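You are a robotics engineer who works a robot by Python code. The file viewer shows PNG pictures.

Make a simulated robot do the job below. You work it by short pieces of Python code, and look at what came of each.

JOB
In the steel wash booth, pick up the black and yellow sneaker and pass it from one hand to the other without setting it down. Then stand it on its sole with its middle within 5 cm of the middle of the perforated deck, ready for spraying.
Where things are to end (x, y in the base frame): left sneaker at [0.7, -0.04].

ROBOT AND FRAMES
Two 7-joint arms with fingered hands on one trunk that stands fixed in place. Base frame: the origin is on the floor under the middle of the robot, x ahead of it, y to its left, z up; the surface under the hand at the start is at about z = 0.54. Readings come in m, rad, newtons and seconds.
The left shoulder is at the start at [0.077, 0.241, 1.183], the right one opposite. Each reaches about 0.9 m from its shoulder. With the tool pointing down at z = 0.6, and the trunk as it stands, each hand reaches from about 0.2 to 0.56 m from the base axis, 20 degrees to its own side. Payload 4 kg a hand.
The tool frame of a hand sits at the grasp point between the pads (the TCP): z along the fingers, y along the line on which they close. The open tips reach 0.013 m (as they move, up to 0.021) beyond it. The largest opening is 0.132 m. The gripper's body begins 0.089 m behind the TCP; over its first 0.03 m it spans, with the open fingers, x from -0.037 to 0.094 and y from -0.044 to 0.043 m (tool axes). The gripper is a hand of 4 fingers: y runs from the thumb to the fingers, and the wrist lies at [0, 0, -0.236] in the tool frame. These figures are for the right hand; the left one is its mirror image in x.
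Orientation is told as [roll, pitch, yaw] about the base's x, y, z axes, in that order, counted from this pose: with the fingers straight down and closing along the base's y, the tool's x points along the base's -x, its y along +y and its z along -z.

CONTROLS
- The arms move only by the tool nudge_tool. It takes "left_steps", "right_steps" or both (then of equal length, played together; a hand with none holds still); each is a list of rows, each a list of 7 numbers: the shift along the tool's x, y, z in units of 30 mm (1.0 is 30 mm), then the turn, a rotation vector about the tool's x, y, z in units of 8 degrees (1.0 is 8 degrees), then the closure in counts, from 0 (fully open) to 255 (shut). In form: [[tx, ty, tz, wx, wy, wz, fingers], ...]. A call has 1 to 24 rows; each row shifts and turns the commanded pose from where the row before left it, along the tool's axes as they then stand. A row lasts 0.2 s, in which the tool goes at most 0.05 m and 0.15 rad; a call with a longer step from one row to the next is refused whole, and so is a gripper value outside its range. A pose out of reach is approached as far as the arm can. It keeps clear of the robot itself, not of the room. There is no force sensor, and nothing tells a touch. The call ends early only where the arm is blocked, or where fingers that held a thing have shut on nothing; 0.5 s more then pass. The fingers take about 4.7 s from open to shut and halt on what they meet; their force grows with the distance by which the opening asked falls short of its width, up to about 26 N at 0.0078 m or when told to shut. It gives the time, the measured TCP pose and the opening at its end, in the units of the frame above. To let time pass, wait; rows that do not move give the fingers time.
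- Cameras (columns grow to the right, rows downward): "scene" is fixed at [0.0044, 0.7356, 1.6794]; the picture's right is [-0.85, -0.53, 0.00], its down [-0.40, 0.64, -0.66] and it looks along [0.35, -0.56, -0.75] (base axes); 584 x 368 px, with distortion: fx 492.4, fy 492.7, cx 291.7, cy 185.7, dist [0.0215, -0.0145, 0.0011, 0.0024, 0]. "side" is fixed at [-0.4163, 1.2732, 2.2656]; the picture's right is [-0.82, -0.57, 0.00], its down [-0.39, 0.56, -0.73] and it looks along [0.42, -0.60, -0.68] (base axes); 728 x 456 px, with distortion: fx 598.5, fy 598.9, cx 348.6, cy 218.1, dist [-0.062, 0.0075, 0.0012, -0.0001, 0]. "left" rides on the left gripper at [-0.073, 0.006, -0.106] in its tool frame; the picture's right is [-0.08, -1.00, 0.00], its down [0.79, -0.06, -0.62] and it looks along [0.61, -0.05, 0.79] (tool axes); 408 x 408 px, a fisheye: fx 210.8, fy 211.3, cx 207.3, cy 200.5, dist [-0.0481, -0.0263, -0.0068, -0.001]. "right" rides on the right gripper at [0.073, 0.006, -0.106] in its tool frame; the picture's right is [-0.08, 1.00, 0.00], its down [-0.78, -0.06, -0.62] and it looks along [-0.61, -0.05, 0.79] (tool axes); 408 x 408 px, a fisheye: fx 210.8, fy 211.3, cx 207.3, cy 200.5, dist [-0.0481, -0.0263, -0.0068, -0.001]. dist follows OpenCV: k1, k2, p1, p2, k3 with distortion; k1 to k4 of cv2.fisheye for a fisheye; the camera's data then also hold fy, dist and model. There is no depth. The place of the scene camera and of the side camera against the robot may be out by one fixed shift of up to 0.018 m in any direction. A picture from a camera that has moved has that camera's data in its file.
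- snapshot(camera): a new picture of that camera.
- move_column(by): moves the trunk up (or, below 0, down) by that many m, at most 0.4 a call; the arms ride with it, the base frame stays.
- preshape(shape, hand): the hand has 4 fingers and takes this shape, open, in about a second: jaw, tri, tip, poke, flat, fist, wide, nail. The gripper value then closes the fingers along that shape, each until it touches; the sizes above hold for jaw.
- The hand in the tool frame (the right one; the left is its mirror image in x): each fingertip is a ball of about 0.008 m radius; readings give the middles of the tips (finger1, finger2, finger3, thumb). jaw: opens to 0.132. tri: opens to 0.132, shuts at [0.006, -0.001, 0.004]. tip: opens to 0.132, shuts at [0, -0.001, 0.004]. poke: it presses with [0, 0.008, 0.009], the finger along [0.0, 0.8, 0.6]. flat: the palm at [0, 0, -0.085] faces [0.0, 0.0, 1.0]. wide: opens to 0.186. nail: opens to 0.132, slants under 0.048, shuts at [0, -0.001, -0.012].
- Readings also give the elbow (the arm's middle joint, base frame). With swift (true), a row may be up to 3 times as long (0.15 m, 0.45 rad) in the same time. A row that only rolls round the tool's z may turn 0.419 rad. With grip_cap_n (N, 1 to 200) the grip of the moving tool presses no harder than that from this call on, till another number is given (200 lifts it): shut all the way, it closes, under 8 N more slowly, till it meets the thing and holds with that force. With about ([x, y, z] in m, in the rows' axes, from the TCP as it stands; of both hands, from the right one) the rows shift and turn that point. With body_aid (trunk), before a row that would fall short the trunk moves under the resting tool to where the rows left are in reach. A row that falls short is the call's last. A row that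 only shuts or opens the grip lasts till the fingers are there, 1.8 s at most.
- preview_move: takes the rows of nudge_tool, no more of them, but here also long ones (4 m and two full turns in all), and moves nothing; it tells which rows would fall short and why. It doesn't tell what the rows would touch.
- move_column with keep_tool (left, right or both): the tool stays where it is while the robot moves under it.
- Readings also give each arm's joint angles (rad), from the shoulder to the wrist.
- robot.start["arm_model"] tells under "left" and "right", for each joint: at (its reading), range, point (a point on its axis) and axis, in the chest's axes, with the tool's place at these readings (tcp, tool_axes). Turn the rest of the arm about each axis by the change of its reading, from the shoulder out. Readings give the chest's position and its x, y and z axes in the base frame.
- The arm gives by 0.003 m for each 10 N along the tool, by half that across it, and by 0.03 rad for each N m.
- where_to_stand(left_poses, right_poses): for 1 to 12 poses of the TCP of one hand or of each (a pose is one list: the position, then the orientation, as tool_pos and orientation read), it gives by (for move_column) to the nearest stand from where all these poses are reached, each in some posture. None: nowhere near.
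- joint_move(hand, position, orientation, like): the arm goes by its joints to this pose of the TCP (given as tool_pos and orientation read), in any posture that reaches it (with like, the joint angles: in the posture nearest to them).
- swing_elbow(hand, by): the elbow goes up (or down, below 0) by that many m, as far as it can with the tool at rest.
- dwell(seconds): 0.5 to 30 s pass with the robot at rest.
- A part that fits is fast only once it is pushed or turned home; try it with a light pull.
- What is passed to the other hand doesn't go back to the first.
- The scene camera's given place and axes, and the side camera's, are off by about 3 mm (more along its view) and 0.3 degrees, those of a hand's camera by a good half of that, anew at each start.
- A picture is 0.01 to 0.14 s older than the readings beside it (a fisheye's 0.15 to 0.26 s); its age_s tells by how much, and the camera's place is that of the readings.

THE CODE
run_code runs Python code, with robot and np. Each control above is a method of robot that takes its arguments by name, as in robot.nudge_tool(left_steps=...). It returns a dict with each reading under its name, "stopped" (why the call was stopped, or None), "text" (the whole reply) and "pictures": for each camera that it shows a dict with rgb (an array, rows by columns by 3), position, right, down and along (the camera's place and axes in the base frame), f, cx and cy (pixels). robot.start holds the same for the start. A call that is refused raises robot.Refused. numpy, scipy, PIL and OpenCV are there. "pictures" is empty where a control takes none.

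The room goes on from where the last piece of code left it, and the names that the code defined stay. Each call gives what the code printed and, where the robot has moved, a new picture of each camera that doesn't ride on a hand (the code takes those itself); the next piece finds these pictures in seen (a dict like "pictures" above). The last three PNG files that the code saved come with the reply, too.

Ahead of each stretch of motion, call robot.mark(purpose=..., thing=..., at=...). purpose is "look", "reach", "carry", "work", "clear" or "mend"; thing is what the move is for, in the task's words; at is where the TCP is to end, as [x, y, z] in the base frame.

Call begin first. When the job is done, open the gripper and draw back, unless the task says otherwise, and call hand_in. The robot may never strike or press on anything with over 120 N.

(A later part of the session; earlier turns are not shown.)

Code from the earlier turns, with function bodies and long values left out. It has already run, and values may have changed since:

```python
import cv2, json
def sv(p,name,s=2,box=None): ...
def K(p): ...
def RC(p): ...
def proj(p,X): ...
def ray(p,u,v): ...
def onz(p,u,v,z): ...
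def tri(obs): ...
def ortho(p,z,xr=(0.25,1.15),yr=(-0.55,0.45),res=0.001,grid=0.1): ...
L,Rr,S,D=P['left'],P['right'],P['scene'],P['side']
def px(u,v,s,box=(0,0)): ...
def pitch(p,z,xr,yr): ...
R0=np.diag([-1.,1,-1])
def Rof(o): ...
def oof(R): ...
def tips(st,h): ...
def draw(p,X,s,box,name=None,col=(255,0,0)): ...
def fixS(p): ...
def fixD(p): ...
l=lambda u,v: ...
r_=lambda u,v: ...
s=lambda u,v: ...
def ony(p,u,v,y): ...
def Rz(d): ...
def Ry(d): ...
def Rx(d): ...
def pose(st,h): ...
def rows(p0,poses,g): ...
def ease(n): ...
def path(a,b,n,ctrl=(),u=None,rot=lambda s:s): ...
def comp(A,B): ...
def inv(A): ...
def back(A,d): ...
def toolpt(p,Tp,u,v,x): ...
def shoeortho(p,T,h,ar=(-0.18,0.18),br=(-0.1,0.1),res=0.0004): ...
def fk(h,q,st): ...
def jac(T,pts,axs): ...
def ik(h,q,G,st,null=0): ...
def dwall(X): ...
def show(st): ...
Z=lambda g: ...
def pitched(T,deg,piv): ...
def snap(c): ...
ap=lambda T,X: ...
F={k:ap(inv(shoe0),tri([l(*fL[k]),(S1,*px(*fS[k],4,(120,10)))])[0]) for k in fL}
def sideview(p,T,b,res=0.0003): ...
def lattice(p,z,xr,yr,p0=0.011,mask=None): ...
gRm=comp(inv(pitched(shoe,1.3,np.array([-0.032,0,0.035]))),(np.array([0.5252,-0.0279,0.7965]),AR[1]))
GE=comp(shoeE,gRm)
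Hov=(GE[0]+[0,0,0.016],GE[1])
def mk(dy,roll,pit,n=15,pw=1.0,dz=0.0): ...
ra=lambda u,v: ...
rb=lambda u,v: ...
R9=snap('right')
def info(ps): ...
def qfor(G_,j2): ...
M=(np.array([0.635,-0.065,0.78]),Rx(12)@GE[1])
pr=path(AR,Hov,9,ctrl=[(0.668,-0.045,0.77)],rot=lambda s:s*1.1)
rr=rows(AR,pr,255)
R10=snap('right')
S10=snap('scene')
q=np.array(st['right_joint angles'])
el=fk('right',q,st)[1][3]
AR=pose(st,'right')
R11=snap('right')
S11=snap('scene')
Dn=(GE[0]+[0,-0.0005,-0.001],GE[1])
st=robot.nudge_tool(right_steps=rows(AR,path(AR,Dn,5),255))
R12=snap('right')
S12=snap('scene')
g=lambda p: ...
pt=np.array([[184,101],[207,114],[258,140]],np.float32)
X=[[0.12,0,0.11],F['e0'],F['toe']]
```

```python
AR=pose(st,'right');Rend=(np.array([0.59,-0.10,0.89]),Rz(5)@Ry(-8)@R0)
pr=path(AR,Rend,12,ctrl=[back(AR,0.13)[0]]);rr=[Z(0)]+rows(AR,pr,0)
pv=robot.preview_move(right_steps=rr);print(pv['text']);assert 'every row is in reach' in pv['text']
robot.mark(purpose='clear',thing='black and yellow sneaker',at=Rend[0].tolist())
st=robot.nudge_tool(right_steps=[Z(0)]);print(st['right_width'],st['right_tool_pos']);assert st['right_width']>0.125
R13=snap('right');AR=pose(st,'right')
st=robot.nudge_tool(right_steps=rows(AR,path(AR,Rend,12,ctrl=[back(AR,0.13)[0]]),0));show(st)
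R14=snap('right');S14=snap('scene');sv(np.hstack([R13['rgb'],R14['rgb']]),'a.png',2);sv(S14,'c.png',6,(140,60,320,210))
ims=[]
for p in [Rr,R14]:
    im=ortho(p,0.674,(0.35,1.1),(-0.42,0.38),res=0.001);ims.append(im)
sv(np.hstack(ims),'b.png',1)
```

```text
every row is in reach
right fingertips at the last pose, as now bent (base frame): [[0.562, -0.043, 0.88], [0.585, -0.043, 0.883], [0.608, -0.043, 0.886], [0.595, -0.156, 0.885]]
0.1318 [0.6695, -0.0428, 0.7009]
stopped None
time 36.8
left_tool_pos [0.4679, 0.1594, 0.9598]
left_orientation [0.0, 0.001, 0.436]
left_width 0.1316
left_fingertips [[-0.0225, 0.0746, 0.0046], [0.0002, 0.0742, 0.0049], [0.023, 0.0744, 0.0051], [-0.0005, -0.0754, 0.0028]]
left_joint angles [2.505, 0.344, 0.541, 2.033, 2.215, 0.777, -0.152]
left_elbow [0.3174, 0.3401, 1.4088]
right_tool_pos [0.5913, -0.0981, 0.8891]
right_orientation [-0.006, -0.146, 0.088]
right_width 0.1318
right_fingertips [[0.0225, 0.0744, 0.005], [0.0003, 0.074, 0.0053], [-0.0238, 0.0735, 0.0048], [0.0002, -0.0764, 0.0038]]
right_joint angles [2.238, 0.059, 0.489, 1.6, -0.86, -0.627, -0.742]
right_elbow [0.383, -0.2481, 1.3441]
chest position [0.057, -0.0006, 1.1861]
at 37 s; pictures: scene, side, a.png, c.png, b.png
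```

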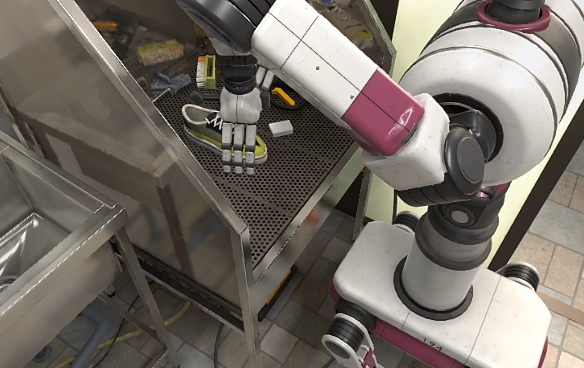

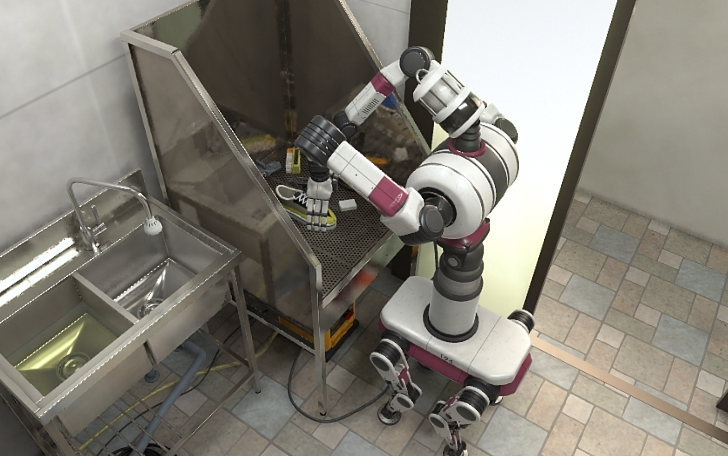

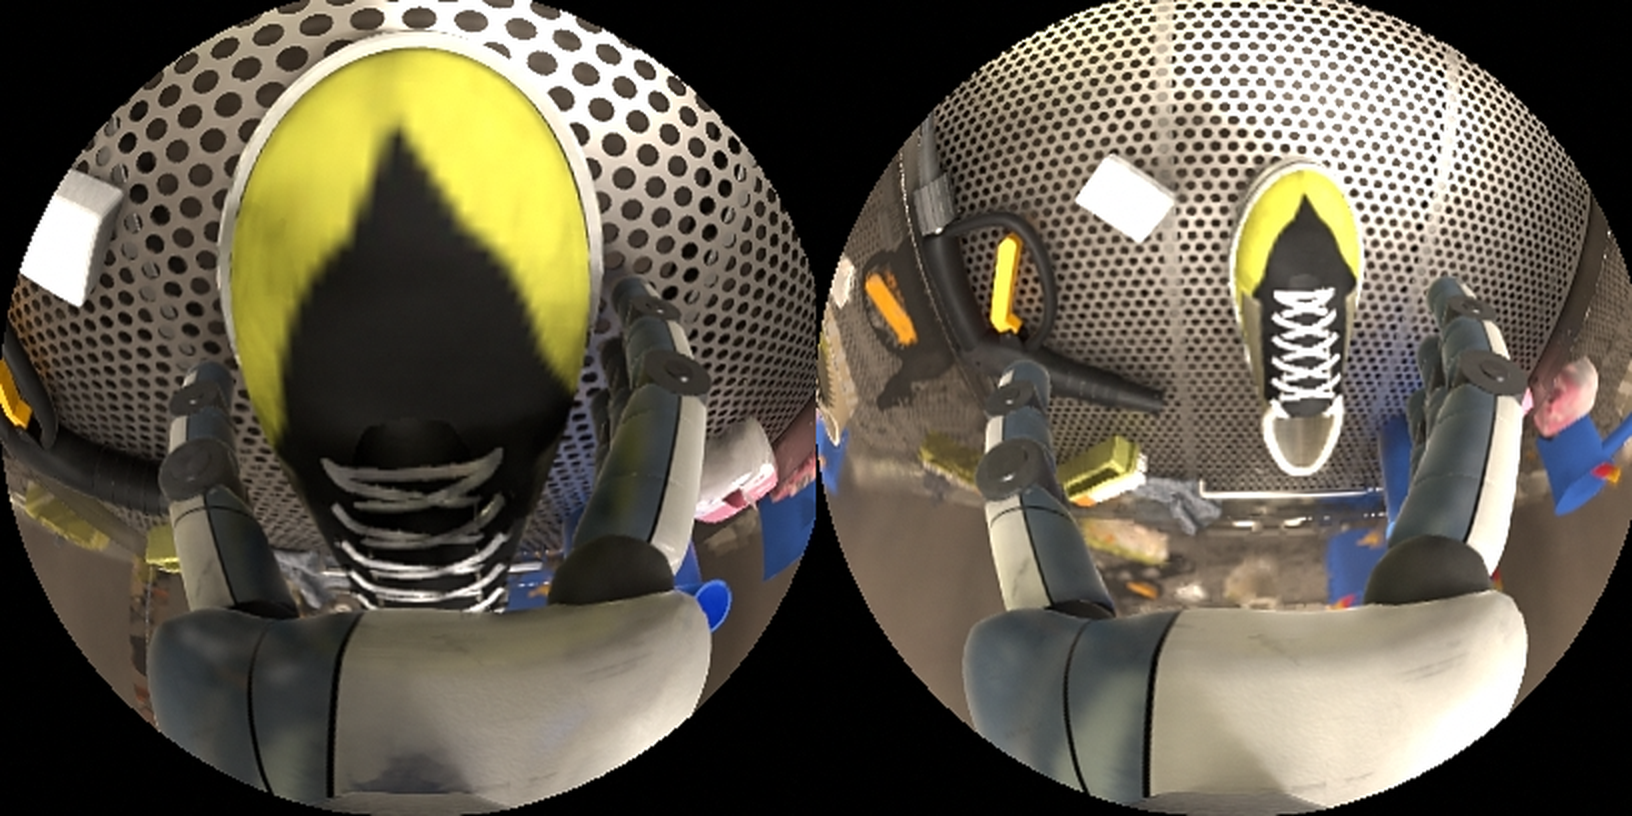

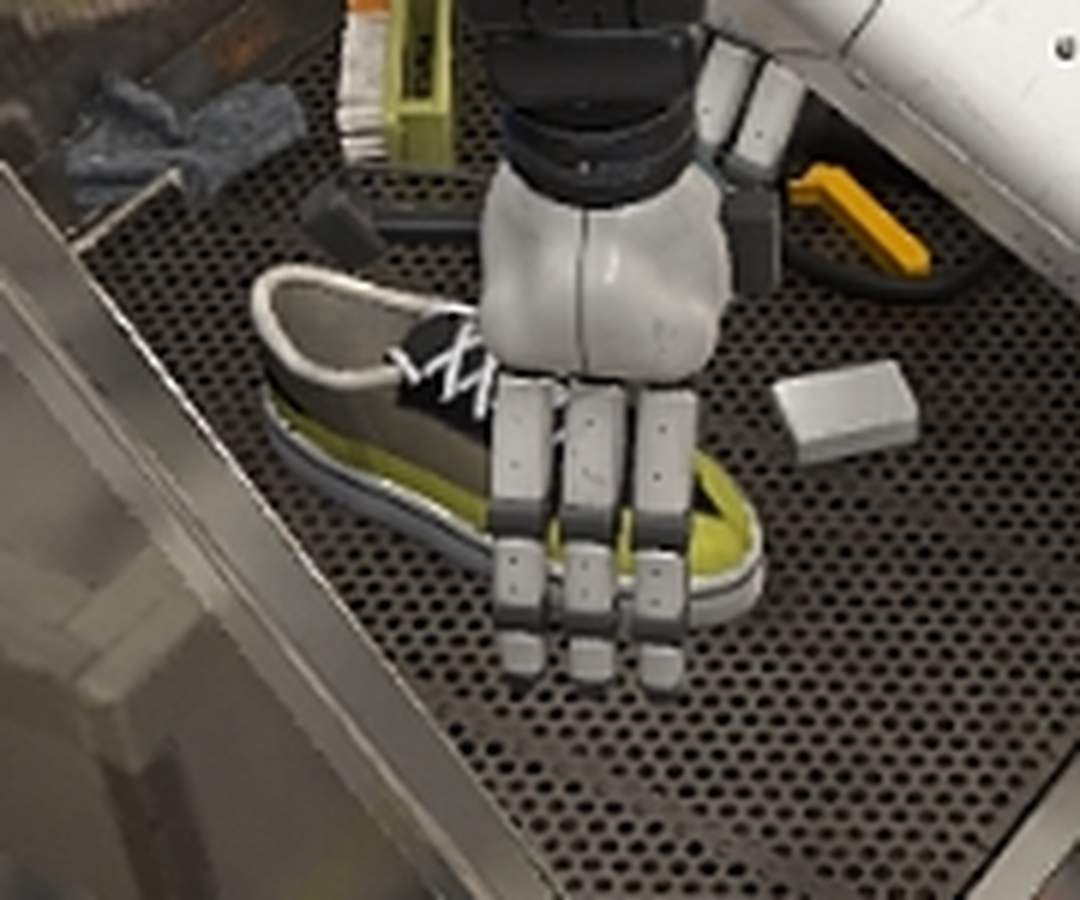

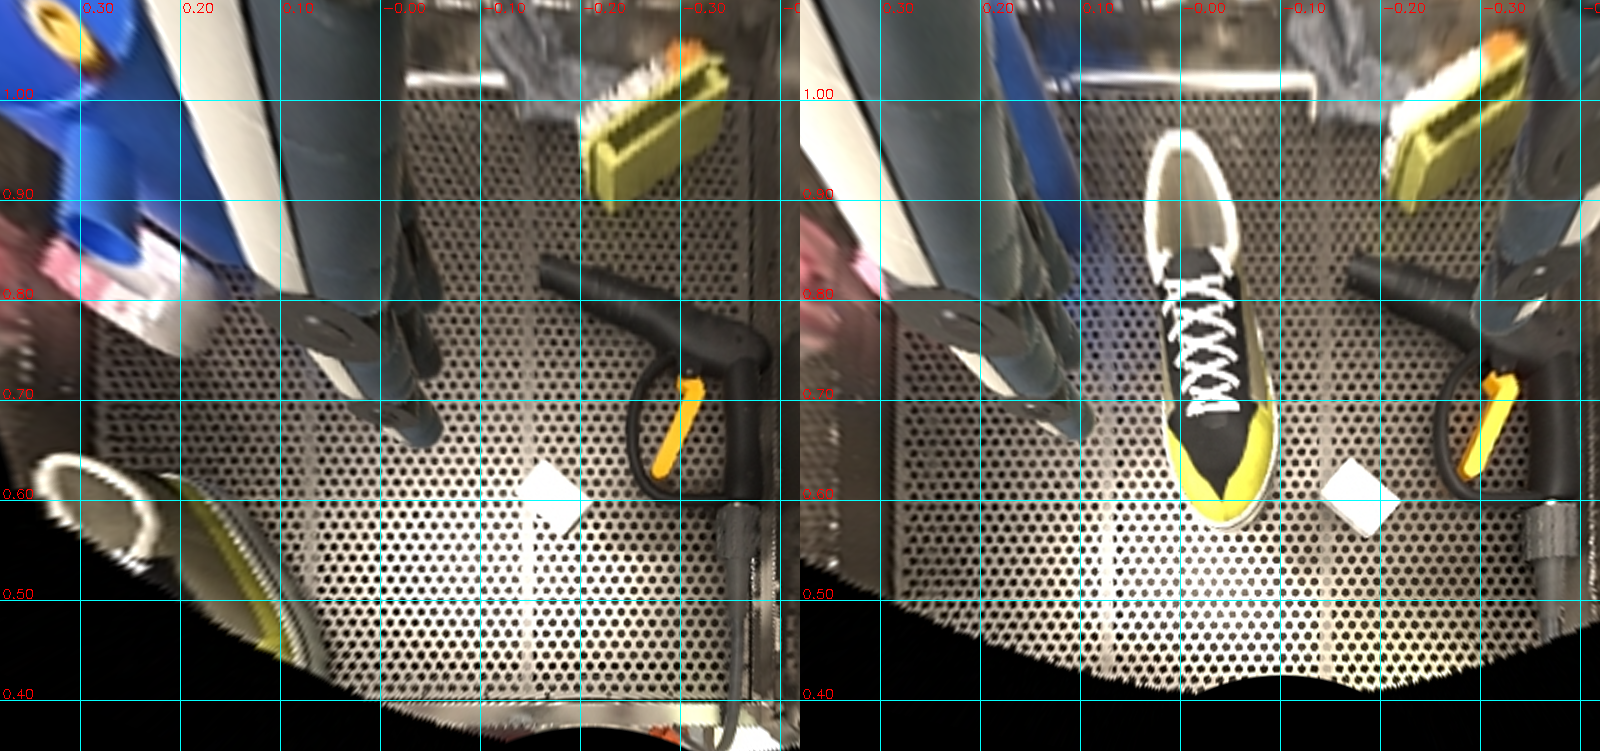

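```python
toe=onz(R14,*px(1300-816,161,2),0.705);heel=onz(R14,*px(1300-816,474,2),0.77)
d=(heel-toe)[:2];d/=np.linalg.norm(d);mid=toe[:2]+d*0.137
print(toe,heel,mid,np.linalg.norm(mid-[0.7,-0.04]))
```

```text
[ 0.565  -0.0518  0.705 ] [ 0.8236 -0.0308  0.77  ] [ 0.7015 -0.0407] 0.0016819066045644347
at 37 s; pictures: none, as the robot has not moved
```

Request:
hand_in()

```text
Handed in.
```

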